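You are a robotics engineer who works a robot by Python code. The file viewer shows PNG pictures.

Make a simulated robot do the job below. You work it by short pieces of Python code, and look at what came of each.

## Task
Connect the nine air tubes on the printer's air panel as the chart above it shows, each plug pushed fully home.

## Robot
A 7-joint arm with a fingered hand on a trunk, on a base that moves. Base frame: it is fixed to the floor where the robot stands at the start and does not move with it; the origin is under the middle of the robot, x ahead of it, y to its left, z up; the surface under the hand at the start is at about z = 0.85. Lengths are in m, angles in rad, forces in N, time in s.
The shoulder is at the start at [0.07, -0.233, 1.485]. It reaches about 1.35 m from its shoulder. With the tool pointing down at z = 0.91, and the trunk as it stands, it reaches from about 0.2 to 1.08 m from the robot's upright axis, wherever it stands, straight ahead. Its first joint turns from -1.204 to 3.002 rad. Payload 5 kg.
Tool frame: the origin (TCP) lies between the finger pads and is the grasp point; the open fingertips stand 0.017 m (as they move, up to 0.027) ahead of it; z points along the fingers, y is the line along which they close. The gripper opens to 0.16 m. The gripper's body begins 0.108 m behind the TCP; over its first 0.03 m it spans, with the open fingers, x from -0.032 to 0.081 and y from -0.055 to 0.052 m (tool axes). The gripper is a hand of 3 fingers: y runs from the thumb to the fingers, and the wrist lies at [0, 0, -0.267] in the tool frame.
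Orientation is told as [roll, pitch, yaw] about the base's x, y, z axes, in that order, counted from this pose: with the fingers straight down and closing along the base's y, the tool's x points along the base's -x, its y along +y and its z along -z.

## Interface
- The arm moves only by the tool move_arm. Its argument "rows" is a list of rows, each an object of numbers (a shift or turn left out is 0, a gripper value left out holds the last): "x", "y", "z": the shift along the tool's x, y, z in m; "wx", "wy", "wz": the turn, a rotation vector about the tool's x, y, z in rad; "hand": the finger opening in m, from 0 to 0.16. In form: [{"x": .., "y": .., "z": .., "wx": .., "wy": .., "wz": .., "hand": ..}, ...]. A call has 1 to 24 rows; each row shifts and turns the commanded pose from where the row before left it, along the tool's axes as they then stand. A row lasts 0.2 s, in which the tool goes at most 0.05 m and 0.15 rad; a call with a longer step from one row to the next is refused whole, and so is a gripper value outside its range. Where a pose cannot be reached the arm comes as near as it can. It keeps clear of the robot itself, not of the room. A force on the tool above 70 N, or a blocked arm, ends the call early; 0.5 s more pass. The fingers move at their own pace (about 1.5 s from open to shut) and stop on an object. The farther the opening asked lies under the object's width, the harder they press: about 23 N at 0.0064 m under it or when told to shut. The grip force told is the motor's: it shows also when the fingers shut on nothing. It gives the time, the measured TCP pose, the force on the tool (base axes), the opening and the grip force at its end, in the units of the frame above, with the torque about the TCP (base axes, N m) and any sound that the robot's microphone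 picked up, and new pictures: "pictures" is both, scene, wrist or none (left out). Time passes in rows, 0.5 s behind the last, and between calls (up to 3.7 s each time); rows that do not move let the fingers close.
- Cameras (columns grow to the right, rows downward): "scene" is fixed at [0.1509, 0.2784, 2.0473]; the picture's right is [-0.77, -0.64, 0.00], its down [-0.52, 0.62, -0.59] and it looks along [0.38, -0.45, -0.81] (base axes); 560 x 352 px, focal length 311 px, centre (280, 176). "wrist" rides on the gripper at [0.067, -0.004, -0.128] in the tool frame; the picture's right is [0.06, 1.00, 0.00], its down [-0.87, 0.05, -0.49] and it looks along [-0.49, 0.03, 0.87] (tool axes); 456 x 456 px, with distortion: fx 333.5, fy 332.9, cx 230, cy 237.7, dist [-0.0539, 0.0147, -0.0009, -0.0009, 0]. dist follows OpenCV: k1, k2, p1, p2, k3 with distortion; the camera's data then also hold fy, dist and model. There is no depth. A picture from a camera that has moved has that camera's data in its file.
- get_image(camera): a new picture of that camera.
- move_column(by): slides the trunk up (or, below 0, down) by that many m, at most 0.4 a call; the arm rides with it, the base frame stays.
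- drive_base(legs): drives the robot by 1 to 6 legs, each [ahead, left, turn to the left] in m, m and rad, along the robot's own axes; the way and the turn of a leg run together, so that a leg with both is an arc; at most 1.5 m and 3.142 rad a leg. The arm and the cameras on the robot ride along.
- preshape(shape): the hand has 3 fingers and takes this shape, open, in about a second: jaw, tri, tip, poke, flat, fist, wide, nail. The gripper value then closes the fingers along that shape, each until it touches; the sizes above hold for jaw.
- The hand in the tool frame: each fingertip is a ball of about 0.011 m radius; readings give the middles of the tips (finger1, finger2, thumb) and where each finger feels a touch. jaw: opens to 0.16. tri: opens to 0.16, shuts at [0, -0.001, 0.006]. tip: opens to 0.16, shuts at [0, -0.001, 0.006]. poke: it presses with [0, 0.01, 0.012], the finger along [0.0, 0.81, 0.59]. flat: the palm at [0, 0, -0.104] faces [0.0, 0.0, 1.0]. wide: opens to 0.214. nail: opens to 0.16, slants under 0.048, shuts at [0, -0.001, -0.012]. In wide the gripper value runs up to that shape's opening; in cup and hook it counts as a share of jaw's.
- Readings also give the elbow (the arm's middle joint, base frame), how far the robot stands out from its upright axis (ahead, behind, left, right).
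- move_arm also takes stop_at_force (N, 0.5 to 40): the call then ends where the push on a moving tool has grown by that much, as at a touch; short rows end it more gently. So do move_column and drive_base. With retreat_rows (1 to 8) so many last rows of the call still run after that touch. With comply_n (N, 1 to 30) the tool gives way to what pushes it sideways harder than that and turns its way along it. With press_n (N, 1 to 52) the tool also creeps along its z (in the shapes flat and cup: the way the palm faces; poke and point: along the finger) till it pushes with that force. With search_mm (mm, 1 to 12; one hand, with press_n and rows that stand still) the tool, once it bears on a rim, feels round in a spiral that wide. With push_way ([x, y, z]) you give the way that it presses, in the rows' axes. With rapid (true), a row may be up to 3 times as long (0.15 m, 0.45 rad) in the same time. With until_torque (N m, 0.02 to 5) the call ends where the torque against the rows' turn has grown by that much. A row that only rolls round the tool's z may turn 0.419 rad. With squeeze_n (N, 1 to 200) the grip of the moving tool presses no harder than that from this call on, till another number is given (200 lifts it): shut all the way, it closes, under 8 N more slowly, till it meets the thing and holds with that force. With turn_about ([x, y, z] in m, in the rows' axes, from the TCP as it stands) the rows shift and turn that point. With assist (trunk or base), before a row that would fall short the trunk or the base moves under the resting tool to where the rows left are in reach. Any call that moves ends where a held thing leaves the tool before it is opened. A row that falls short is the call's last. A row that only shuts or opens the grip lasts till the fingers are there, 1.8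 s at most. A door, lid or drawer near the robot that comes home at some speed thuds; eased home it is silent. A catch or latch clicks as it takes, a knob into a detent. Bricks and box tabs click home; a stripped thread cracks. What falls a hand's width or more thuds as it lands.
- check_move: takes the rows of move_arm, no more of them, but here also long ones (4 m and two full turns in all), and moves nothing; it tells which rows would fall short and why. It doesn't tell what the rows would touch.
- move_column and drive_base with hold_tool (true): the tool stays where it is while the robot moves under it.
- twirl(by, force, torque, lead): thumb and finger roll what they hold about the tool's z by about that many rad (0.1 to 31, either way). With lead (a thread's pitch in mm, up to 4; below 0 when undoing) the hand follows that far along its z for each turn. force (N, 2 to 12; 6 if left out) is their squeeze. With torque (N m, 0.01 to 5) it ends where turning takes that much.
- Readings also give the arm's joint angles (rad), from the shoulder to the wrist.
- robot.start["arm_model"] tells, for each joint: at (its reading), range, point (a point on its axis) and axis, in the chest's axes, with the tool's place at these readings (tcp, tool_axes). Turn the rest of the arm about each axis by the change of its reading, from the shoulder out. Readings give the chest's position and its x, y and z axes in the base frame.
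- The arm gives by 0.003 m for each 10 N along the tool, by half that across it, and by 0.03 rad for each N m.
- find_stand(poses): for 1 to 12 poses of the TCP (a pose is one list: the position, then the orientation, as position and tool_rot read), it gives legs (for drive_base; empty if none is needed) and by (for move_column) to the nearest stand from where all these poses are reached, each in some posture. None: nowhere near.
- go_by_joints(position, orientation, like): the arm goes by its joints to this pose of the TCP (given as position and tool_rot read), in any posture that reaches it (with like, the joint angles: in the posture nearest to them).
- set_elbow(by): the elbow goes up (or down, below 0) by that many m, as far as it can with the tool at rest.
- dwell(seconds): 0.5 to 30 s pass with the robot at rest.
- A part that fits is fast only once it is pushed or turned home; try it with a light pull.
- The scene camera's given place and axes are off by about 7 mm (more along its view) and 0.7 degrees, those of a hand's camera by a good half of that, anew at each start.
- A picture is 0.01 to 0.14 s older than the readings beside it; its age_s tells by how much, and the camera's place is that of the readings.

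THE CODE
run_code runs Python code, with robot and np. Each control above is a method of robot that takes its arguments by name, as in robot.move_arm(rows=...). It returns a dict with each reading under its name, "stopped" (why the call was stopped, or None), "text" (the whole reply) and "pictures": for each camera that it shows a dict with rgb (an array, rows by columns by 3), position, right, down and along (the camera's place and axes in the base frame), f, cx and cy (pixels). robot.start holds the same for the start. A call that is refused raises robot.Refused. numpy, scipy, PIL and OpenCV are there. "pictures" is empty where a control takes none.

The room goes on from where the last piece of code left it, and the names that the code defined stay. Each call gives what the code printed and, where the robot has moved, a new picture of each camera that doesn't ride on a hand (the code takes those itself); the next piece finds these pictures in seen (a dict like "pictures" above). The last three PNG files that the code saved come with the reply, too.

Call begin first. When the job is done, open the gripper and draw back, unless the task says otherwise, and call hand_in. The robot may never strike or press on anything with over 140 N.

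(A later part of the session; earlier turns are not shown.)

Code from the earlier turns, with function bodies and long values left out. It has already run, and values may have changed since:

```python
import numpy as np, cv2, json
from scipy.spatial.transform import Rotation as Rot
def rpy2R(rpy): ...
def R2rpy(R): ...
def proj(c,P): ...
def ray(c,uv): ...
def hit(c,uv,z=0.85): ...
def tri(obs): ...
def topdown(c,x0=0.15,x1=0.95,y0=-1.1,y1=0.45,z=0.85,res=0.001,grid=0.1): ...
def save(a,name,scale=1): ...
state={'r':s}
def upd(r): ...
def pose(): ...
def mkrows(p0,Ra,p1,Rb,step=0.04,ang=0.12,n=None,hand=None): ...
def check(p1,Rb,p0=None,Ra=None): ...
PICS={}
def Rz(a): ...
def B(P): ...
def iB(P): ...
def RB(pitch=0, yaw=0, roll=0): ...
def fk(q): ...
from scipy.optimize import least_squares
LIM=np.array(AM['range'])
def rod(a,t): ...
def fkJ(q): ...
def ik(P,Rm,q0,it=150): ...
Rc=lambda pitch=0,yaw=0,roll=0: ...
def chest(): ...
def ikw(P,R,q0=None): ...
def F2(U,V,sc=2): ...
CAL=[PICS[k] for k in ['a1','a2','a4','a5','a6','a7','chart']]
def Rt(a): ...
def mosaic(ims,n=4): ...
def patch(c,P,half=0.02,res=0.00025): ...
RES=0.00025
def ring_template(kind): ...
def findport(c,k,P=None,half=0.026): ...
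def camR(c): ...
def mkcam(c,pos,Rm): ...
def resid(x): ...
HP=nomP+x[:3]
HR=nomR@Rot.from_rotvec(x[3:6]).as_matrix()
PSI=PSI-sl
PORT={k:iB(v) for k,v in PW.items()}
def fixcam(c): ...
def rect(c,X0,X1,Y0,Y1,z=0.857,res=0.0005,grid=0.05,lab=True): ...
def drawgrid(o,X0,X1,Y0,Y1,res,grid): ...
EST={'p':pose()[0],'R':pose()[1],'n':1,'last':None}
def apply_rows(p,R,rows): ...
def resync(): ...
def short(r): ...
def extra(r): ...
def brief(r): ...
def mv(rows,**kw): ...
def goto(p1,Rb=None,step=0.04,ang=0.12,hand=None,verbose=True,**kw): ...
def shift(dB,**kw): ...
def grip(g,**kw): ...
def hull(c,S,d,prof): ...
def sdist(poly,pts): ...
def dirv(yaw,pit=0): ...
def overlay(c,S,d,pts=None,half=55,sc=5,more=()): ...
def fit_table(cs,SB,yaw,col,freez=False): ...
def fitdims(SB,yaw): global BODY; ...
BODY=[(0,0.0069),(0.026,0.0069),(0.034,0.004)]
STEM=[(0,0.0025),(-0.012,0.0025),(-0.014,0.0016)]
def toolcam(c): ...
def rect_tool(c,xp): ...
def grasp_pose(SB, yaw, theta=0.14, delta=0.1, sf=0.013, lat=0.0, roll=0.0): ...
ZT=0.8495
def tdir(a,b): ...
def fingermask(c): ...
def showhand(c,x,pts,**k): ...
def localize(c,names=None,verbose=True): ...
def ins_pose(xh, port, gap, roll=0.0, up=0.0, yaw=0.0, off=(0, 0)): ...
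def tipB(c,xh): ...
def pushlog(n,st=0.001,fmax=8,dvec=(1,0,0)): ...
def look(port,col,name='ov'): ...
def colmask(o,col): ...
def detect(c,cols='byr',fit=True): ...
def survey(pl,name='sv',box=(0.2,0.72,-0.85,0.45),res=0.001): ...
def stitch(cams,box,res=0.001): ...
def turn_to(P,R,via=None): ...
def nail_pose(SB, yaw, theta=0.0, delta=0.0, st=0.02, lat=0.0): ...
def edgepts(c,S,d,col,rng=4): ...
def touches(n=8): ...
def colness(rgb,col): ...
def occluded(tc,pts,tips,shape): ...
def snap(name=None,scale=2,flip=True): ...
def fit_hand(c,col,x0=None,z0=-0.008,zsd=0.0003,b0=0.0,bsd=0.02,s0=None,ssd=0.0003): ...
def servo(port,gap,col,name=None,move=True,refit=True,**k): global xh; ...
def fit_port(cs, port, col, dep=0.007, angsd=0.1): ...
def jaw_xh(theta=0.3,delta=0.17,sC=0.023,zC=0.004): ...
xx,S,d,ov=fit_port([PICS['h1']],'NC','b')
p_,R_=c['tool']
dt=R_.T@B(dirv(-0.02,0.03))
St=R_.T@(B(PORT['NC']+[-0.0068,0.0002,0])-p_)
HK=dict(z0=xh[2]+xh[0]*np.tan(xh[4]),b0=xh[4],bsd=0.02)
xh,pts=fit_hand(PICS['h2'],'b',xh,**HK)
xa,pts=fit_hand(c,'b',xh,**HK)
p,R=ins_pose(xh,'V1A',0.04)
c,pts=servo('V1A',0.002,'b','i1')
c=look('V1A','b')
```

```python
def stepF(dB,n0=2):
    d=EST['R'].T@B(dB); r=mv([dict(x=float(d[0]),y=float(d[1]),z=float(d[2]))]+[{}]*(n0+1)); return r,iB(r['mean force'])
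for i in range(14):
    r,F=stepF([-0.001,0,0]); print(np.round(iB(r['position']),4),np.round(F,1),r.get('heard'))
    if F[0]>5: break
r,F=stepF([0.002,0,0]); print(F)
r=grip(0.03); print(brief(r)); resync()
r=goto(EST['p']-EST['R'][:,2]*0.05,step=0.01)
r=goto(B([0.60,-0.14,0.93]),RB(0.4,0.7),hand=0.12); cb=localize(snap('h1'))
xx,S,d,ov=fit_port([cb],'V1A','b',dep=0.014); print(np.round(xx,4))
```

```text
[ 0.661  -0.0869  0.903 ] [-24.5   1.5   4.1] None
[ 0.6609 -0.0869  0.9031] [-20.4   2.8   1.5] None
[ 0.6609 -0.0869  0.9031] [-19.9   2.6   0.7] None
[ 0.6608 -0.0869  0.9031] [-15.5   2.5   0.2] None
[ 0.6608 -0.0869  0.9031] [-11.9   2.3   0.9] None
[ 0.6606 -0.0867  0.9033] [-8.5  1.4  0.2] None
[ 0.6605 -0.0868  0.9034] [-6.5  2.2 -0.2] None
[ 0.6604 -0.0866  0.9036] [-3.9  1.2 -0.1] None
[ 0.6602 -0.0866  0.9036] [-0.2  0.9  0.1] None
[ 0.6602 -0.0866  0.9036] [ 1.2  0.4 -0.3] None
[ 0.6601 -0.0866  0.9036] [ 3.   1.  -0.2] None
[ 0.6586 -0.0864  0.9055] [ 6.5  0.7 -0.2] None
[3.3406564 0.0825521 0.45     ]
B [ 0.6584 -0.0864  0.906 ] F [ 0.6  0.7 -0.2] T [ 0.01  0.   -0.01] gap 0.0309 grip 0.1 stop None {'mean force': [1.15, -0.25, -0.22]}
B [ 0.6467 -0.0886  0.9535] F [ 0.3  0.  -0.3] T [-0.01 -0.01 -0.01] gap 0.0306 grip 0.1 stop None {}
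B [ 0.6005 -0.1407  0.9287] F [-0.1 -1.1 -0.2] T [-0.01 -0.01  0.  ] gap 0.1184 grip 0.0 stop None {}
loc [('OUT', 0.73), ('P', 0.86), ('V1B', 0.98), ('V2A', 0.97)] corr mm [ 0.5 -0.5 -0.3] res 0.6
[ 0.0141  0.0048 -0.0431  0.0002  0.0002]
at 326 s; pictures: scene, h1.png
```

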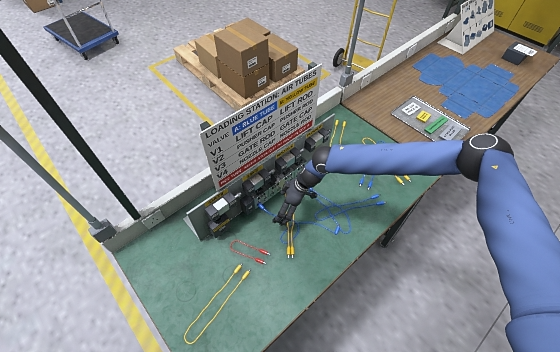

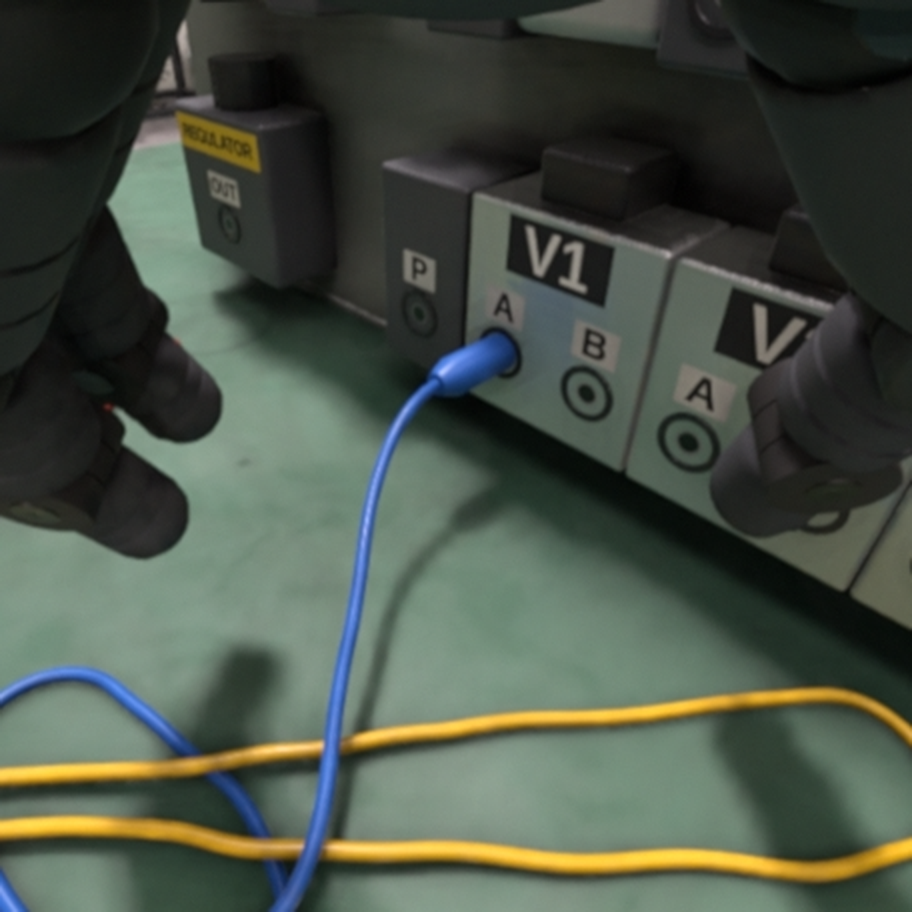

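```python
r=goto(B([0.56,-0.25,0.96]),RB(0.1))
r=upd(robot.preshape(shape='nail')); r=grip(0.008)
xn=np.array([-0.022,-0.003,-0.0075,-0.12,0.0])
for port,roll,up in [('V3B',0,0),('V3B',0.38,0),('V3A',0.38,0),('V3A',-0.38,0)]:
    p,R=ins_pose(xn,port,0.012,roll=roll,up=up); goto(p-B([0.015,0,0]),R,step=0.02,verbose=False)
    p2,R=ins_pose(xn,port,-0.014,roll=roll,up=up); r=goto(p2,R,step=0.002,stop_at_force=3,verbose=False)
    pp,RR=pose(); print(port,roll,'depth',np.round(iB(pp+RR@(xn[:3]+0.014*tdir(*xn[3:])))-PORT[port],4),r['joint angles'])
    r,F=stepF([0.001,0,0]); print(F,iB(r['wrist_torque']),r.get('touch'))
    shift([-0.03,0,0],verbose=False)
```

```text
B [ 0.5599 -0.2497  0.9586] F [ 0.7 -0.9 -0.5] T [ 0.02 -0.04 -0.02] gap 0.1187 grip 0.1 stop None {}
B [ 0.6548 -0.2761  0.8898] F [-2.  -0.3  0.5] T [ 0.07 -0.26  0.01] gap 0.0079 grip 0.0 stop stopped in row 19: the force on the tool changed by as much as was asked; the commanded pose now lies on the row's line, as far along as the tool got {'stopped in row 19': "the force on the tool changed by as much as was asked; the commanded pose now lies on the row's line, as far along as the tool got"}
V3B 0 depth [ 0.0064 -0.0005 -0.0018] [1.37, 0.688, -1.897, 0.822, -1.117, 0.176, 0.098]
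[-1.64452222 -0.37087285  0.12      ] [ 0.07831882 -0.2717833   0.01      ] None
B [ 0.658  -0.2786  0.8991] F [-11.4  -0.5  -0.6] T [-0.01 -1.52 -0.56] gap 0.0079 grip 0.0 stop stopped in row 17: the force on the tool changed by as much as was asked; the commanded pose now lies on the row's line, as far along as the tool got {'stopped in row 17': "the force on the tool changed by as much as was asked; the commanded pose now lies on the row's line, as far along as the tool got"}
V3B 0.38 depth [ 0.0093 -0.0061  0.0081] [1.299, 0.658, -1.824, 0.518, -1.131, 0.618, -0.15]
[-10.79148914  -0.30456892   3.27      ] [ 0.01548244 -1.77489726 -0.62      ] None
B [ 0.6573 -0.2339  0.893 ] F [-6.3  2.  -2.1] T [-0.24 -0.71 -0.28] gap 0.0079 grip 0.1 stop stopped in row 17: the force on the tool changed by as much as was asked; the commanded pose now lies on the row's line, as far along as the tool got {'stopped in row 17': "the force on the tool changed by as much as was asked; the commanded pose now lies on the row's line, as far along as the tool got"}
V3A 0.38 depth [0.0088 0.0006 0.0015] [1.281, 0.677, -1.735, 0.632, -1.141, 0.511, -0.086]
[-5.92634966  1.51538105 -2.07      ] [-0.09464033 -0.84115588 -0.33      ] None
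B [ 0.6561 -0.2394  0.89  ] F [-1.4  0.1  0.3] T [ 0.06 -0.18 -0.01] gap 0.0079 grip 0.0 stop stopped in row 21: the force on the tool changed by as much as was asked; the commanded pose now lies on the row's line, as far along as the tool got {'stopped in row 21': "the force on the tool changed by as much as was asked; the commanded pose now lies on the row's line, as far along as the tool got"}
V3A -0.38 depth [ 0.0078  0.0013 -0.0023] [1.351, 0.579, -1.869, 0.906, -1.271, -0.253, 0.276]
[-3.05527899 -0.17398368  0.36      ] [ 0.05551801 -0.32545007  0.02      ] None
at 363 s; pictures: scene
```

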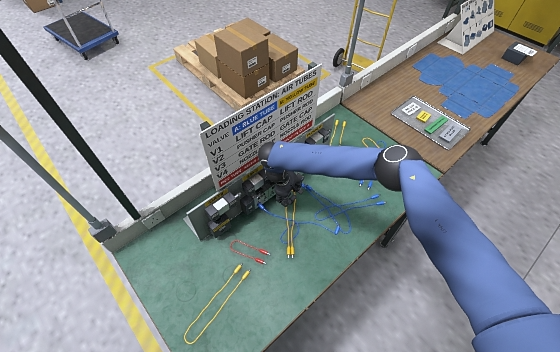

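```python
q0=[1.1,1.1,-1.5,1.6,-1.0,-0.2,0.3]
def marg(x,y,z,R):
    q,e,m,el=ik(np.array([x,y,z-1.535]),R,q0,60); m=np.minimum(q-LIM[:,0],LIM[:,1]-q); return (min(m[:6].min(),q[3]-0.7) if e<1e-3 else -1),q[6]
for nm,z,R in [('valve r+',0.89,Rc(0,0.12,0.38)),('valve r-',0.89,Rc(0,0.12,-0.38)),('cyl',1.01,Rc(0,0.12,0)),('pick',0.85,Rc(0,0,0)),('hover',1.0,Rc(0,0,0))]:
    print(nm)
    for x in [0.35,0.45,0.55,0.65,0.75,0.85]:
        print('  ',x,' '.join('%5.2f(%4.1f)'%marg(x,y,z,R) for y in [-0.3,-0.4,-0.5,-0.6,-0.7,-0.8,-0.9]))
```

```text
valve r+
   0.35  0.26( 0.5)  0.35( 0.4)  0.47( 0.2)  0.63( 0.1)  0.70(-0.1)  0.60(-0.2)  0.43(-0.5)
   0.45  0.40( 0.6)  0.49( 0.4)  0.59( 0.2)  0.57( 0.1)  0.52(-0.1)  0.45(-0.3)  0.24(-0.5)
   0.55  0.57( 0.6)  0.57( 0.4)  0.54( 0.3)  0.50( 0.1)  0.46(-0.1)  0.39(-0.3) -0.02(-0.5)
   0.65  0.57( 0.6)  0.55( 0.4)  0.52( 0.2)  0.49( 0.1)  0.43(-0.1)  0.10(-0.3) -0.33(-0.1)
   0.75  0.57( 0.5)  0.54( 0.4)  0.52( 0.2)  0.38( 0.1)  0.10(-0.1) -0.28(-0.1) -1.00( 0.6)
   0.85  0.50( 0.4)  0.40( 0.3)  0.23( 0.2) -0.03( 0.0) -0.33( 0.2) -1.00( 0.7) -1.00( 0.6)
valve r-
   0.35  0.11( 1.8)  0.11( 1.5)  0.15( 1.0)  0.34( 0.6)  0.46( 0.3)  0.61( 0.1)  0.80(-0.1)
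   0.45  0.16( 1.6)  0.16( 1.3)  0.19( 1.0)  0.27( 0.6)  0.41( 0.3)  0.53( 0.1)  0.62(-0.1)
   0.55  0.20( 1.4)  0.20( 1.1)  0.22( 0.9)  0.27( 0.6)  0.35( 0.3)  0.44( 0.1)  0.52(-0.1)
   0.65  0.22( 1.2)  0.23( 1.0)  0.25( 0.8)  0.29( 0.5)  0.35( 0.3)  0.42( 0.1)  0.48(-0.1)
   0.75  0.24( 1.0)  0.25( 0.8)  0.27( 0.6)  0.31( 0.4)  0.36( 0.2)  0.41( 0.0)  0.19(-0.2)
   0.85  0.24( 0.8)  0.26( 0.7)  0.29( 0.5)  0.32( 0.3)  0.28( 0.1)  0.05(-0.1) -0.37(-0.2)
cyl
   0.35 -1.00( 1.3)  0.03( 0.9)  0.15( 0.6)  0.29( 0.3)  0.46( 0.1)  0.63(-0.0)  0.64(-0.2)
   0.45  0.14( 1.1)  0.20( 0.9)  0.21( 0.6)  0.26( 0.3)  0.32( 0.1)  0.34(-0.1)  0.33(-0.3)
   0.55  0.30( 1.0)  0.26( 0.8)  0.23( 0.6)  0.23( 0.3)  0.23( 0.1)  0.24(-0.1)  0.24(-0.3)
   0.65  0.34( 0.9)  0.31( 0.7)  0.28( 0.5)  0.27( 0.3)  0.26( 0.1)  0.26(-0.1)  0.27(-0.3)
   0.75  0.35( 0.8)  0.34( 0.7)  0.32( 0.5)  0.30( 0.3)  0.30( 0.1)  0.30(-0.1) -0.04(-0.4)
   0.85  0.36( 0.7)  0.35( 0.5)  0.33( 0.4)  0.32( 0.2)  0.23(-0.0) -0.13(-0.2) -1.00( 0.2)
pick
   0.35  0.23( 1.0)  0.29( 0.7)  0.37( 0.5)  0.50( 0.3)  0.65( 0.2)  0.77( 0.0)  0.75(-0.1)
   0.45  0.38( 1.0)  0.43( 0.8)  0.50( 0.5)  0.55( 0.4)  0.58( 0.2)  0.59( 0.0)  0.59(-0.1)
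   0.55  0.42( 1.0)  0.44( 0.8)  0.46( 0.6)  0.49( 0.4)  0.50( 0.2)  0.51( 0.0)  0.39(-0.2)
   0.65  0.43( 0.9)  0.44( 0.7)  0.45( 0.5)  0.47( 0.4)  0.48( 0.2)  0.43( 0.0)  0.11(-0.2)
   0.75  0.44( 0.8)  0.44( 0.6)  0.45( 0.5)  0.46( 0.3)  0.37( 0.1)  0.10(-0.0) -0.34(-0.0)
   0.85  0.43( 0.7)  0.44( 0.5)  0.38( 0.4)  0.21( 0.2) -0.05( 0.1) -0.41( 0.3) -1.00( 0.8)
hover
   0.35 -1.00( 1.4)  0.05( 1.0)  0.16( 0.7)  0.30( 0.4)  0.47( 0.2)  0.64( 0.1)  0.65(-0.0)
   0.45  0.15( 1.2)  0.21( 1.0)  0.23( 0.7)  0.28( 0.5)  0.33( 0.3)  0.36( 0.1)  0.34(-0.1)
   0.55  0.31( 1.1)  0.28( 0.9)  0.25( 0.7)  0.24( 0.5)  0.25( 0.2)  0.26( 0.0)  0.26(-0.2)
   0.65  0.34( 1.0)  0.32( 0.8)  0.29( 0.6)  0.28( 0.4)  0.27( 0.2)  0.28( 0.0)  0.29(-0.2)
   0.75  0.36( 0.9)  0.34( 0.8)  0.33( 0.6)  0.31( 0.4)  0.31( 0.2)  0.31(-0.0) -0.06(-0.2)
   0.85  0.36( 0.8)  0.35( 0.7)  0.34( 0.5)  0.33( 0.3)  0.22( 0.1) -0.14(-0.1) -1.00( 0.3)
at 363 s; pictures: none, as the robot has not moved
```

```python
def baseB():
    b=state['r']['robot x, y, heading']; return iB([b[0],b[1],0])[:2],b[2]
def stand(Xb,Yb,hold=True,tol=0.03):
    b,h=baseB(); d=B([Xb-b[0],Yb-b[1],0])
    if np.linalg.norm(d)<tol: return
    dl=Rz(-h)@d
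    r=upd(robot.drive_base(legs=[[float(dl[0]),float(dl[1]),0.0]],hold_tool=hold)); resync()
    print('base',np.round(baseB()[0],3),'tool',np.round(iB(r['position']),3),r['stopped'],short(r),r['joint angles'])
def wrap(a): return (a+np.pi)%(2*np.pi)-np.pi
def yawof(R):
    M=Rz(-PSI)@R; return np.arctan2(-M[1,0]-M[0,1],-M[0,0]+M[1,1])
def curyaw():
    y=yawof(EST['R']); ref=0.5-state['r']['joint angles'][6]; return ref+wrap(y-ref)
def travel(P,R,yaw=None,zs=0.96,step=0.035,ang=0.12,hand=None,xs=0.60):
    # up, over (turning the chosen way), and down to P
    p0=iB(EST['p']); p1=iB(P); y0=curyaw()
    if yaw is None: yaw=0.5+wrap(yawof(R)-0.5)
    z=max(zs,p1[2]); a=np.array([min(p0[0],xs),p0[1],max(z,p0[2])]); b=np.array([min(p1[0],xs),p1[1],z])
    if np.linalg.norm(a-p0)>0.003:
        r=goto(B(a),step=step,verbose=False)
        if r['stopped'] or short(r): return r
    n=int(np.ceil(abs(yaw-y0)/1.5)) or 1; Ra=EST['R']; Rb=Rz(y0-yaw)@R
    rv=Rot.from_matrix(Ra.T@Rb).as_rotvec()
    for i in range(1,n+1):
        t=i/n; r=goto(B(a+(b-a)*t),Rz((yaw-y0)*t)@Ra@Rot.from_rotvec(rv*t).as_matrix(),step=step,ang=ang,hand=hand,verbose=False)
        if r['stopped'] or short(r): return r
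    if np.linalg.norm(b-p1)>0.001: r=goto(P,R,step=step,verbose=False)
    return r
def refit(SB,yaw,col,tol=0.025,name=None):
    c=snap(name); ds=[d for d in detect(c,col) if np.linalg.norm((d[1]-0.015*dirv(d[2])[:2])-(np.array(SB[:2])-0.015*dirv(yaw)[:2]))<tol]
    if ds:
        d=min(ds,key=lambda d:np.linalg.norm(d[1]-SB[:2])); 
        if abs(wrap(d[2]-yaw))<1: SB,yaw=d[1],yaw+wrap(d[2]-yaw)
    xx,pts,e=fit_table([c],SB,yaw,col); print('plug',np.round(xx[:4],4),'err',round(e,2),'n',len(pts[0]))
    EST['p'],EST['R']=0.5*(EST['p']+c['tool'][0]),EST['R']
    return xx[:2],xx[3],c
r=goto(B([0.52,-0.2,1.02]),RB(0))
stand(-0.08,0.42)
r=upd(robot.preshape(shape='jaw'))
r=travel(B([0.46,0.03,1.0]),RB(0)); c=snap(); print(detect(c)); save(rect(c,0.35,0.70,-0.25,0.25,z=0.854),'t.png')
```

```text
B [ 0.5198 -0.2005  1.0204] F [-0.6  0.6 -0.3] T [0.01 0.   0.  ] gap 0.0079 grip 0.1 stop None {}
base [-0.077  0.427] tool [ 0.524 -0.2    1.022] None [] [1.489, 1.379, -1.799, 1.819, -1.281, -0.094, 0.443]
[('y', array([0.5364, 0.1303]), -1.328, 0.29), ('y', array([0.4969, 0.1217]), -1.34, 0.34), ('r', array([0.5073, 0.0195]), -2.703, 0.53), ('r', array([0.4902, 0.0558]), -2.699, 0.57)]
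at 374 s; pictures: scene, t.png
```

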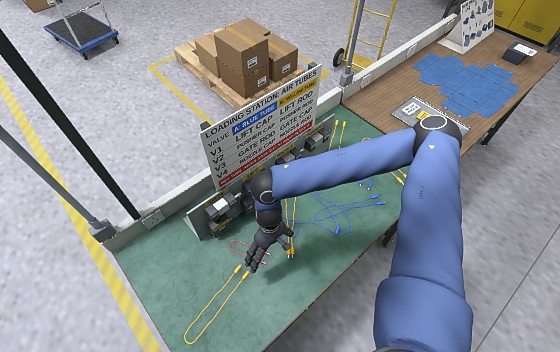

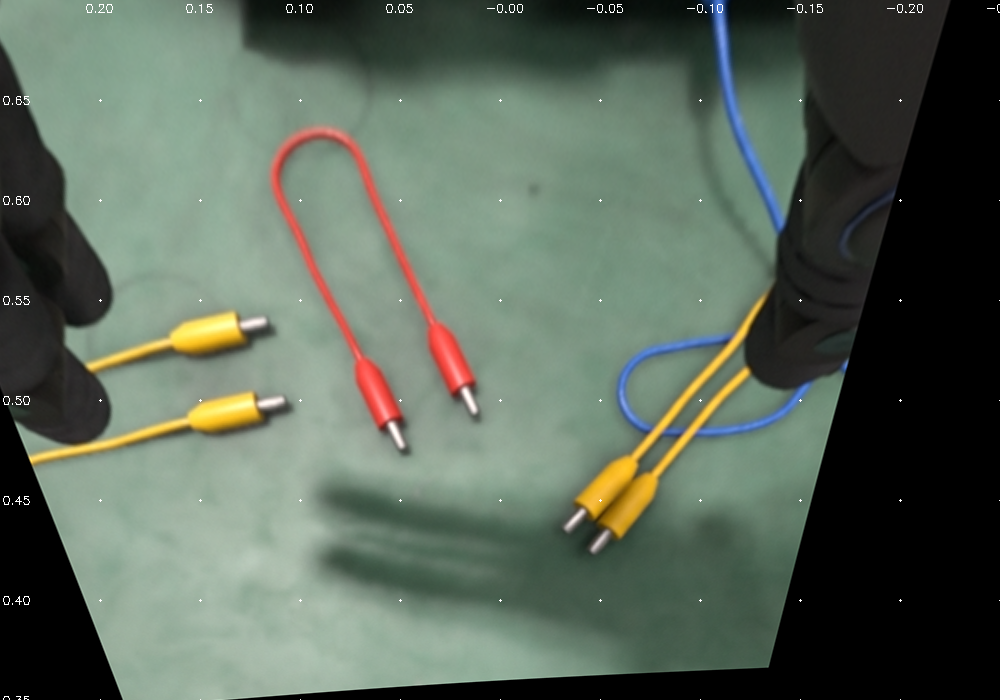

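```python
def ok(r):
    if r['stopped'] or short(r): raise RuntimeError('stop: %s %s'%(r['stopped'],short(r)))
    return r
def shape(sh,g=None):
    if state['r']['shape']!=sh: upd(robot.preshape(shape=sh))
    if g is not None: grip(g)
def jaw_down(SB,yaw,col,rev=False,g=0.024,lat=0.0,fit=True,sf=0.003,zs=0.96):
    def gp(SB,yaw):
        if rev: return grasp_pose(np.array(SB[:2])-0.033*dirv(yaw)[:2],yaw+np.pi*rev,theta=0,delta=0.0,sf=0.001,lat=lat)
        return grasp_pose(SB,yaw,theta=0,delta=0.05,sf=sf,lat=lat)
    shape('jaw',g); p,R=gp(SB,yaw)
    ok(travel(p+[0,0,0.07],R,yaw=yaw+(np.pi*rev if rev else 0.05),zs=zs))
    if fit:
        SB,yaw,c=refit(SB,yaw,col); p,R=gp(SB,yaw); ok(goto(p+[0,0,0.025],R,verbose=False))
        SB,yaw,c=refit(SB,yaw,col,name='g1'); p,R=gp(SB,yaw)
    ok(goto(p+[0,0,0.012],R,step=0.02,verbose=False))
    r=goto(p+[0,0,0.004],R,step=0.004,stop_at_force=4,verbose=False)
    r=mv([{}]*8,press_n=4); print('down',brief(r))
    return np.array(SB[:2]),yaw
def jaw_close():
    r=mv([{'hand':0.0}]+[{}]*4,squeeze_n=5,press_n=4); r=shift([0,0,0.008],step=0.004,verbose=False); print('held',brief(r)); return r
def carry_drop(SB,yaw,SB2,yaw2,h=0.02,via=(),g=0.026):
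    p0,Ra=EST['p'].copy(),EST['R'].copy(); S0=B([SB[0],SB[1],p0[2]])
    ok(shift([0,0,h-0.008],step=0.01,verbose=False))
    for S_,y_ in list(via)+[(SB2,yaw2)]:
        p=B([S_[0],S_[1],p0[2]+h-0.008])+Rz(y_-yaw)@(p0-S0); ok(goto(p,Rz(y_-yaw)@Ra,step=0.02,ang=0.1,verbose=False))
    r=shift([0,0,-h+0.002],step=0.005,stop_at_force=3,verbose=False); r=grip(g); r=shift([0,0,0.05],step=0.02)
r=goto(B([0.46,0.10,1.0]),RB(0),verbose=False)
stand(-0.08,0.68)
SB,yaw=jaw_down((0.506,0.019),-2.70,'r'); r=jaw_close(); c=snap('g2')
```

```text
base [-0.08   0.676] tool [0.456 0.094 1.   ] None [] [1.403, 1.433, -1.777, 1.993, -1.234, -0.18, 0.546]
plug [ 0.505   0.0168  0.8565 -2.6913] err 0.18 n 86
plug [ 0.5051  0.0189  0.8565 -2.6971] err 0.21 n 101
down B [0.5216 0.0258 0.8691] F [ 0.1 -0.1  2.9] T [ 0.05 -0.    0.  ] gap 0.022 grip 0.0 stop None {'mean force': [-0.35, 0.16, 3.53], 'touch': [[0.0147, 0.0202, 0.0178], None, [-0.0004, -0.0271, 0.0194]]}
held B [0.5202 0.0244 0.8777] F [0.1 1.3 0.3] T [ 0.01 -0.02  0.02] gap 0.0051 grip 5.6 stop None {'touch': [[0.0122, 0.0049, 0.0089], [-0.0155, 0.0049, 0.0096], [-0.0007, -0.0055, 0.0087]]}
at 397 s; pictures: scene, g1.png, g2.png
```

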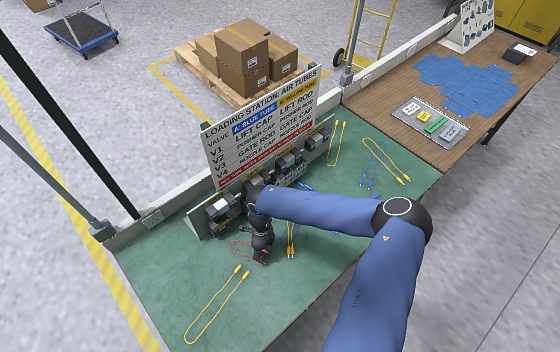

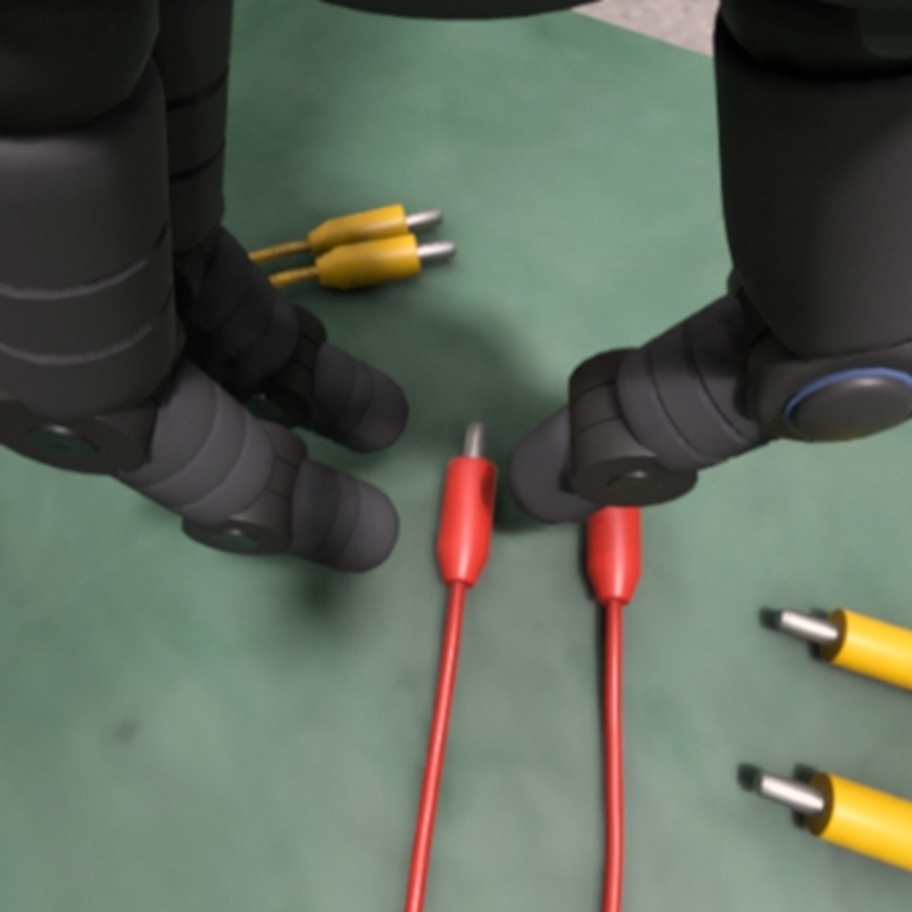

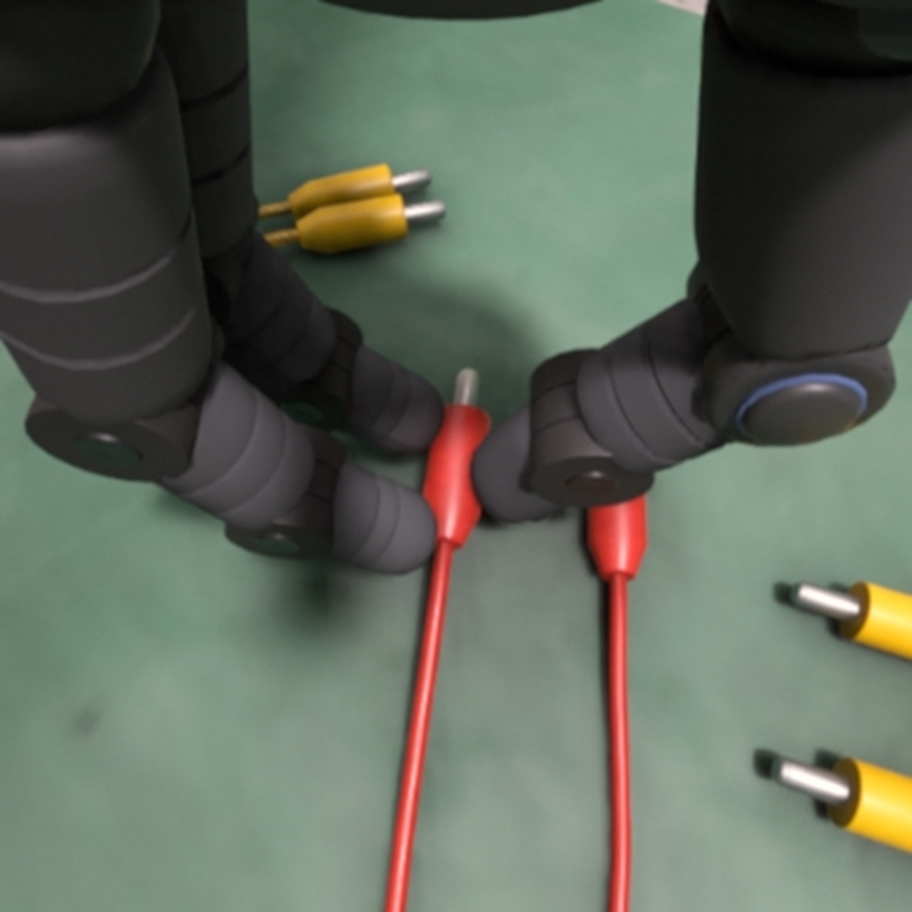

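```python
carry_drop(SB,yaw,(0.545,-0.02),-2.25)
def nail_pick(SB,yaw,col,theta=0.02,delta=0.10,st=0.0195,g=0.024,press=5,zs=0.96,lat=0.0):
    global xh,HK
    shape('nail',g); p,R=nail_pose(SB,yaw,theta,delta,st,lat)
    ok(travel(p+[0,0,0.07],R,yaw=yaw+delta,zs=zs))
    SB,yaw,c=refit(SB,yaw,col); p,R=nail_pose(SB,yaw,theta,delta,st,lat); ok(goto(p+[0,0,0.022],R,verbose=False))
    SB,yaw,c=refit(SB,yaw,col,name='g1'); p,R=nail_pose(SB,yaw,theta,delta,st,lat)
    ok(goto(p+[0,0,0.012],R,step=0.02,verbose=False))
    r=goto(p+[0,0,0.002],R,step=0.004,stop_at_force=4,verbose=False)
    r=mv([{}]*8,press_n=press); print('down',brief(r))
    if iB(r['position'])[2]>0.8505: 
        snap('g2'); raise RuntimeError('stopped high')
    r=mv([{'hand':0.0}]+[{}]*5,squeeze_n=5,press_n=press); print('shut',brief(r))
    c=snap(); zt=ZT+0.0068-0.5*(c['tool'][0][2]+0.8472)
    xh,pts=fit_hand(c,col,[-0.022,-0.003,-0.009,-0.12,theta],z0=-0.0092,b0=theta,bsd=0.01); print('on bench',np.round(xh,4))
    HK=dict(z0=-0.008,zsd=0.002,b0=theta,bsd=0.015,s0=xh[0],ssd=0.0002)
    r=shift([0,0,0.016],step=0.008,verbose=False); print('lift',brief(r))
    c=snap(); xh,pts=fit_hand(c,col,xh,**HK); print('lifted',np.round(xh,4)); save(showhand(c,xh,pts),'ov.png')
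    t=r.get('touch')
    if not t or any(q is None for q in t): raise RuntimeError('no three-finger hold')
nail_pick((0.545,-0.02),-2.25,'r')
```

```text
B [ 0.5576 -0.007   0.9201] F [0.1 1.  0.2] T [0.01 0.01 0.  ] gap 0.0237 grip 0.1 stop None {}
plug [ 0.5464 -0.0223  0.8565 -2.2738] err 0.24 n 91
plug [ 0.5448 -0.0226  0.8565 -2.2773] err 0.19 n 113
B [ 0.5602 -0.0066  0.8535] F [-0.2 -0.4  0.7] T [ 0.02 -0.01  0.  ] gap 0.0242 grip 0.0 stop stopped in row 3: the force on the tool changed by as much as was asked; the commanded pose now lies on the row's line, as far along as the tool got {'stopped in row 3': "the force on the tool changed by as much as was asked; the commanded pose now lies on the row's line, as far along as the tool got"}
down B [ 0.56   -0.0067  0.8487] F [-0.8 -0.4  6.3] T [ 0.06 -0.03 -0.03] gap 0.0245 grip 0.0 stop None {'mean force': [-0.03, -0.56, 2.45], 'touch': [[0.0188, 0.0174, -0.0025], None, [-0.0001, -0.0246, -0.0016]]}
shut B [ 0.5603 -0.0062  0.8488] F [1.9 1.  4.4] T [ 0.03 -0.08  0.  ] gap 0.0069 grip 5.3 stop None {'mean force': [0.34, -0.42, 5.12], 'touch': [[0.0126, 0.0096, -0.0061], [-0.0146, 0.0059, -0.0089], [-0.0007, -0.0088, -0.0091]]}
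on bench [-0.0215 -0.0031 -0.0084 -0.1549  0.0277]
lift B [ 0.5604 -0.0069  0.8632] F [-0.   0.3  0.5] T [ 0.01 -0.01  0.  ] gap 0.0062 grip 3.3 stop None {'touch': [[0.011, 0.005, -0.0109], [-0.0139, 0.0043, -0.01], [-0.0009, -0.0065, -0.0104]]}
lifted [-0.0217 -0.0032 -0.0078 -0.1497  0.0284]
at 417 s; pictures: scene, g1.png, ov.png
```

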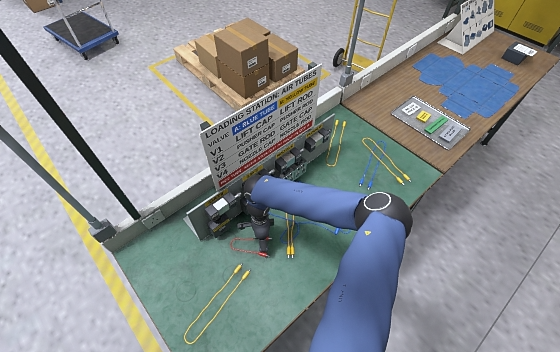

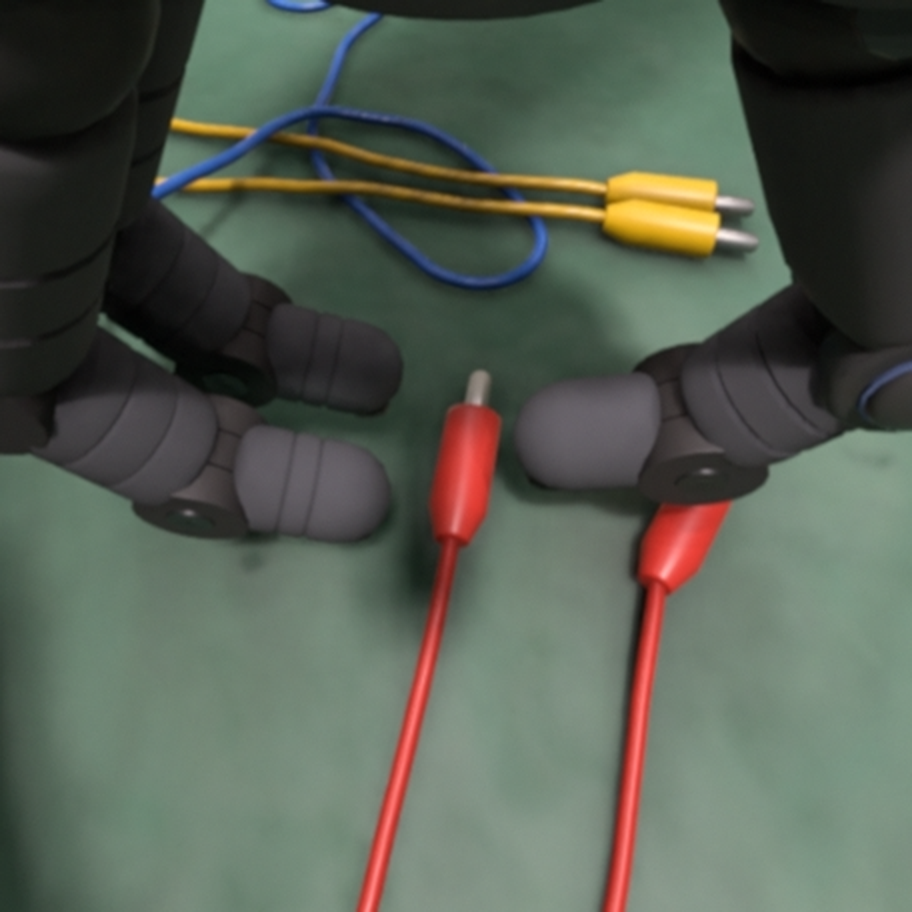

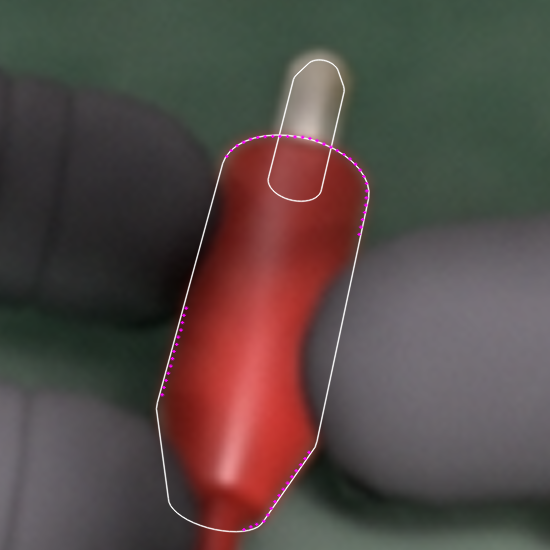

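```python
def patch2(c,P,y0,y1,z0,z1,img=None,res=RES):
    Zg,Yg=np.meshgrid(np.arange(z1,z0-res/2,-res),np.arange(y1,y0-res/2,-res),indexing='ij')
    Q=np.stack([np.zeros(Yg.size),Yg.ravel(),Zg.ravel()],1)+P
    uv=proj(c,Q@Rz(PSI).T).reshape(Yg.shape+(2,)).astype(np.float32)
    return cv2.remap(c['rgb'] if img is None else img,uv[...,0],uv[...,1],cv2.INTER_LINEAR)
def hp(a):
    g=np.log(a.astype(np.float32).mean(2)+8); return cv2.GaussianBlur(g,(0,0),1.5)-cv2.GaussianBlur(g,(0,0),9)
REF={}; CALf=[localize(fixcam(c),verbose=False) for c in CAL[7:]]
for k in PORT:
    best=None
    for c in CALf:
        uv=proj(c,B(PORT[k]))[0]; v=iB(c['position'])-PORT[k]; el=np.arctan2(v[2],-v[0])
        if 90<uv[0]<370 and 40<uv[1]<390:
            sc=np.linalg.norm(v)+0.15*abs(el-0.7)+0.3*abs(v[1])
            if best is None or sc<best[0]: best=(sc,c)
    c=best[1]; uv,sc,Q=findport(c,k,half=0.0175)
    REF[k]=patch2(c,Q,-0.02,0.02,-0.02,0.036)
save(np.vstack([np.hstack([REF[k] for k in list(PORT)[i:i+9]]) for i in (0,9)]),'ref.png')
def occmask(c,x=None):
    m=np.ones((456,456),np.float32); tc=toolcam(c)
    kn={'nail':[[0,.028,-.006],[0,.028,-.006],[0,-.025,-.005]],'jaw':[[0,.02,-.014],[0,.02,-.014],[0,-.011,-.02]]}[c['shape']]
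    k2={'nail':[[0,.018,-.035],[0,.018,-.035],[0,-.018,-.035]],'jaw':[[0,.022,-.03],[0,.022,-.03],[0,-.022,-.036]]}[c['shape']]
    for t,k,kk,rad in zip(c['tips'],kn,k2,[0.012,0.012,0.014]):
        for P in [np.array(t)+a*np.array(k) for a in np.linspace(0,1,6)]+[np.array(t)+k+a*np.array(kk) for a in np.linspace(0,1,6)]:
            uv=proj(tc,P)[0]; cv2.circle(m,(int(uv[0]),int(uv[1])),int(333*rad/((P-tc['position'])@tc['along'])+3),0,-1)
    if x is not None:
        for prof in (BODY,STEM):
            h=hull(tc,x[:3],tdir(x[3],x[4]),prof).astype(np.int32); cv2.fillPoly(m,[h],0); cv2.polylines(m,[h],True,0,9)
    return m
def matchport(c,k,x=None):
    box=(-0.02,0.02,-0.02,0.036); a=hp(patch2(c,PORT[k],*box)); m=(patch2(c,PORT[k],*box,img=occmask(c,x))>0.99); t=hp(REF[k])
    W=np.zeros_like(m); W[30:-32,30:-30]=True; m=m&W
    if m.sum()<2500: return None,0
    n=14; S=np.zeros((2*n+1,2*n+1)); av=a[m]-a[m].mean(); av/=np.linalg.norm(av); ii,jj=np.nonzero(m)
    for i in range(-n,n+1):
        for j in range(-n,n+1):
            tv=t[ii-i,jj-j]; tv=tv-tv.mean(); S[i+n,j+n]=av@tv/np.linalg.norm(tv)
    i,j=np.unravel_index(S.argmax(),S.shape)
    if min(i,j)<1 or max(i,j)>2*n-1: return None,0
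    di=0.5*(S[i-1,j]-S[i+1,j])/(S[i-1,j]-2*S[i,j]+S[i+1,j]); dj=0.5*(S[i,j-1]-S[i,j+1])/(S[i,j-1]-2*S[i,j]+S[i,j+1])
    return proj(c,B(PORT[k]+[0,-(j+dj-n)*RES,-(i+di-n)*RES]))[0],S[i,j]
def localize2(c,port,x=None):
    ob=[]; om=occmask(c,x)
    for k in PORT:
        P=B(PORT[k]); uv=proj(c,P)[0]
        if k==port:
            uv2,sc=matchport(c,k,x)
            if uv2 is not None and sc>0.6: ob.append((k,uv2,sc,0.2))
        elif 60<uv[0]<380 and 15<uv[1]<400 and 0.05<(P-c['position'])@c['along']<0.4 and om[int(uv[1]),int(uv[0])]:
            uv2,sc,Q=findport(c,k,half=0.0175)
            if uv2 is not None and sc>(0.9 if k[0]=='V' else 0.72): ob.append((k,uv2,sc,0.4))
    p0,Ra=c['tool']; p0=0.5*(p0+EST['p']) if np.linalg.norm(p0-EST['p'])<0.002 else p0
    def mk(x):
        R=Rot.from_rotvec(x[3:]).as_matrix()@Ra; p=p0+x[:3]; d=mkcam(c,p+R@HP,R@HR); d['tool']=(p,R); return d
    def f(x):
        d=mk(x); return np.r_[x[:3]/0.0006,x[3:]/0.002,np.ravel([(proj(d,B(PORT[k]))[0]-uv)/sd for k,uv,sc,sd in ob])]
    so=least_squares(f,np.zeros(6),x_scale=0.001,loss='soft_l1'); d=mk(so.x); d['nloc']=len(ob)
    d['msc']=round(float(max([sc for k,uv,sc,sd in ob if k==port]+[0])),2); return d
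def servo(port,gap,col,name=None,move=True,refit=True,**k):
    global xh
    c=snap(name); pts=None
    if refit: xh,pts=fit_hand(c,col,xh,**HK)
    c=localize2(c,port,xh)
    t,d=tipB(c,xh); print('n',c['nloc'],c['msc'],'xh',np.round(xh,4),'tip-port mm',np.round((t-PORT[port])*1000,1),'dir',np.round(d,3),'gap',state['r']['finger_gap'])
    c['err']=t-PORT[port]
    if move:
        EST['p'],EST['R']=c['tool']; EST['n']=8
        p,R=ins_pose(xh,port,gap,**k); r=goto(p,R,step=0.006,ang=0.04,stop_at_force=3,verbose=False)
    return c,pts
def present(port,col,roll=0.0,up=0.02,zs=None):
    p,R=ins_pose(xh,port,0.05,roll=roll,up=up)
    ok(travel(p,R,yaw=0.12,zs=zs or 0.93,step=0.02,ang=0.1))
    c,pts=servo(port,0.016,col,roll=roll,up=up)
    c,pts=servo(port,0.004,col,roll=roll,up=up)
    c,pts=servo(port,0.002,col,roll=roll,up=up)
    t,d=tipB(c,xh); save(overlay(c,B(t-0.014*d),B(d),pts,more=[B(PORT[port])],half=64,sc=5),'ov.png')
present('OUT','r')
```

```text
n 1 0.94 xh [-0.0216 -0.0031 -0.0078 -0.1511  0.0254] tip-port mm [-50.5  -1.7  -1.1] dir [ 1.    -0.003  0.021] gap 0.0061
n 1 0.93 xh [-0.0216 -0.003  -0.0079 -0.1483  0.0249] tip-port mm [-15.4   1.3   0.6] dir [1.    0.    0.021] gap 0.0061
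n 1 0.9 xh [-0.0216 -0.0031 -0.0078 -0.1506  0.0256] tip-port mm [-4.4 -0.9 -0.4] dir [ 1.    -0.003  0.021] gap 0.0061
at 433 s; pictures: scene, ref.png, ov.png
```

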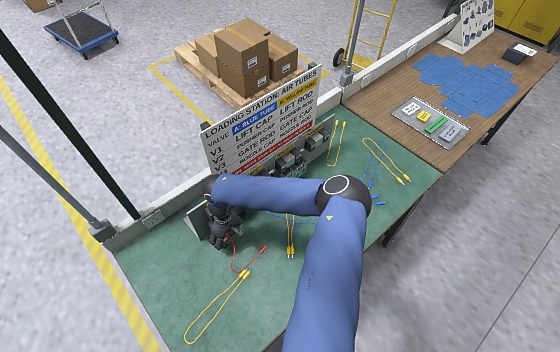

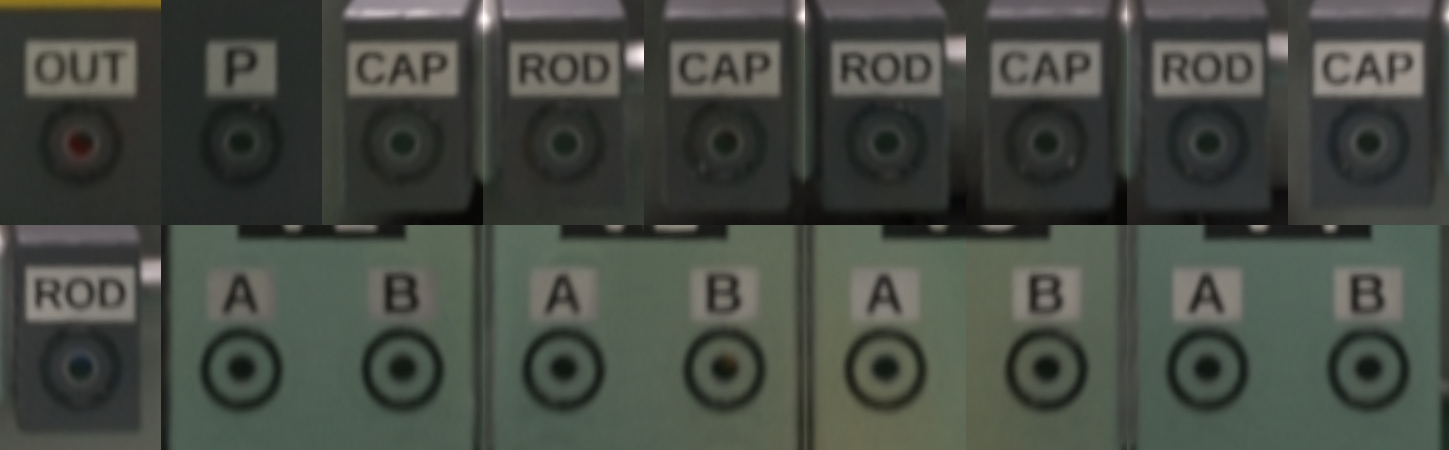

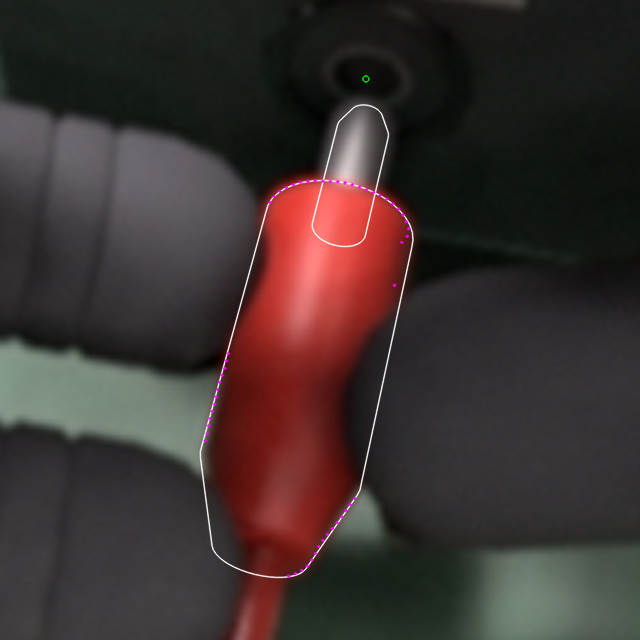

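```python
def servo(port,gap,col,name=None,move=True,refit=True,gain=0.6,**k):
    global xh
    c=snap(name); pts=None
    if refit: xh,pts=fit_hand(c,col,xh,**HK)
    c=localize2(c,port,xh)
    t,d=tipB(c,xh); print('n',c['nloc'],c['msc'],'xh',np.round(xh,4),'tip-port mm',np.round((t-PORT[port])*1000,1),'dir',np.round(d,3),'gap',state['r']['finger_gap'])
    c['err']=t-PORT[port]
    if move:
        EST['p']=EST['p']+gain*(c['tool'][0]-EST['p']); EST['n']=8
        p,R=ins_pose(xh,port,gap,**k); r=goto(p,R,step=0.006,ang=0.04,stop_at_force=3,verbose=False)
    return c,pts
def look(port,col,name='ov',refit=True):
    c,pts=servo(port,0.005,col,move=False,refit=refit)
    t,d=tipB(c,xh); save(overlay(c,B(t-0.014*d),B(d),pts,more=[B(PORT[port])],half=64,sc=5),name+'.png'); return c
def quiet(dB,**kw):
    rows=mkrows(EST['p'],EST['R'],EST['p']+B(dB),EST['R'],step=kw.pop('step',0.001))
    return mv(rows,**kw)
r=mv([{}]*2,squeeze_n=9)
r=quiet([0.005,0,0],stop_at_force=2.2,step=0.0005); print(brief(r))
c=look('OUT','r')
```

```text
B [0.6485 0.0985 0.8895] F [ 0.2 -1.1 -0.2] T [-0.03  0.01 -0.02] gap 0.0055 grip 7.4 stop stopped in row 7: the force on the tool changed by as much as was asked; the commanded pose now lies on the row's line, as far along as the tool got {'touch': [[0.0111, 0.0052, -0.0102], [-0.0145, 0.0034, -0.0103], [-0.0013, -0.0066, -0.0095]], 'stopped in row 7': "the force on the tool changed by as much as was asked; the commanded pose now lies on the row's line, as far along as the tool got"}
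n 1 0.92 xh [-0.0216 -0.0027 -0.0078 -0.1373  0.0259] tip-port mm [-1.3 -0.3 -0.2] dir [1.    0.011 0.015] gap 0.0055
at 436 s; pictures: scene, ov.png
```

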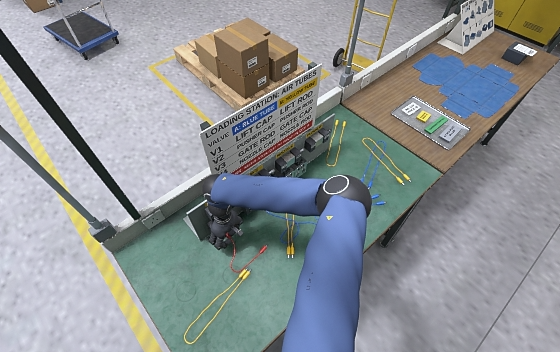

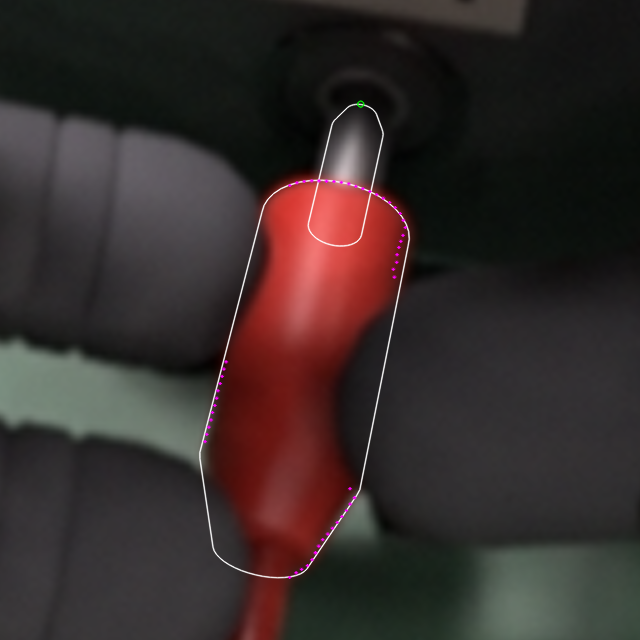

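```python
def pushlog(n,st=0.001,fmax=8,dvec=(1,0,0),stop_snap=False):
    for i in range(n):
        r,F=stepF(np.array(dvec)*st)
        print(i,np.round(iB(r['position']),4),np.round(F,1),np.round(iB(r['wrist_torque']),2),r['finger_gap'],r['grip_force'],r.get('heard') or '',r['stopped'] or '')
        if np.linalg.norm(F)>fmax or r['stopped']: break
    return r
r=quiet([-0.001,0,0.001])
r=pushlog(10,fmax=4.5)
c=look('OUT','r')
```

```text
0 [0.6477 0.0983 0.89  ] [-0.5  0.1 -0. ] [ 0.   -0.02  0.01] 0.0055 5.8  
1 [0.6482 0.0979 0.8901] [-0.1 -0.  -0.1] [-0.04 -0.01  0.  ] 0.0055 6.2  
2 [0.6513 0.0985 0.8915] [-0.5 -0.1  0.3] [ 0.01 -0.02 -0.01] 0.0055 6.9  
3 [0.6513 0.0998 0.8911] [-1.4  0.2  0.2] [-0.03 -0.03  0.01] 0.0055 6.6  
4 [0.651  0.0986 0.8914] [-2.3 -0.4 -0.2] [-0.04 -0.03 -0.05] 0.0047 8.9  
5 [0.6526 0.0997 0.8895] [-3.8 -0.1  0.8] [-0.01 -0.09  0.  ] 0.0046 9.0  
6 [0.6544 0.0986 0.8904] [-2.9 -0.6 -0.1] [ 0.01 -0.05 -0.05] 0.0048 8.9  
7 [0.6546 0.0988 0.8899] [-3.  -0.7  0.7] [ 0.   -0.03 -0.05] 0.0048 9.2  
8 [0.6558 0.1001 0.8914] [-3.  -0.9 -0.1] [ 0.02 -0.04 -0.04] 0.0048 8.9  
9 [0.6559 0.1001 0.8915] [-3.4 -0.9  0.2] [ 0.04 -0.07 -0.05] 0.0048 9.1  
n 1 0.94 xh [-0.0216 -0.0035 -0.0072 -0.1675  0.0245] tip-port mm [ 6.6 -0.1  1. ] dir [ 1.    -0.019  0.017] gap 0.0048
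at 446 s; pictures: scene, ov.png
```

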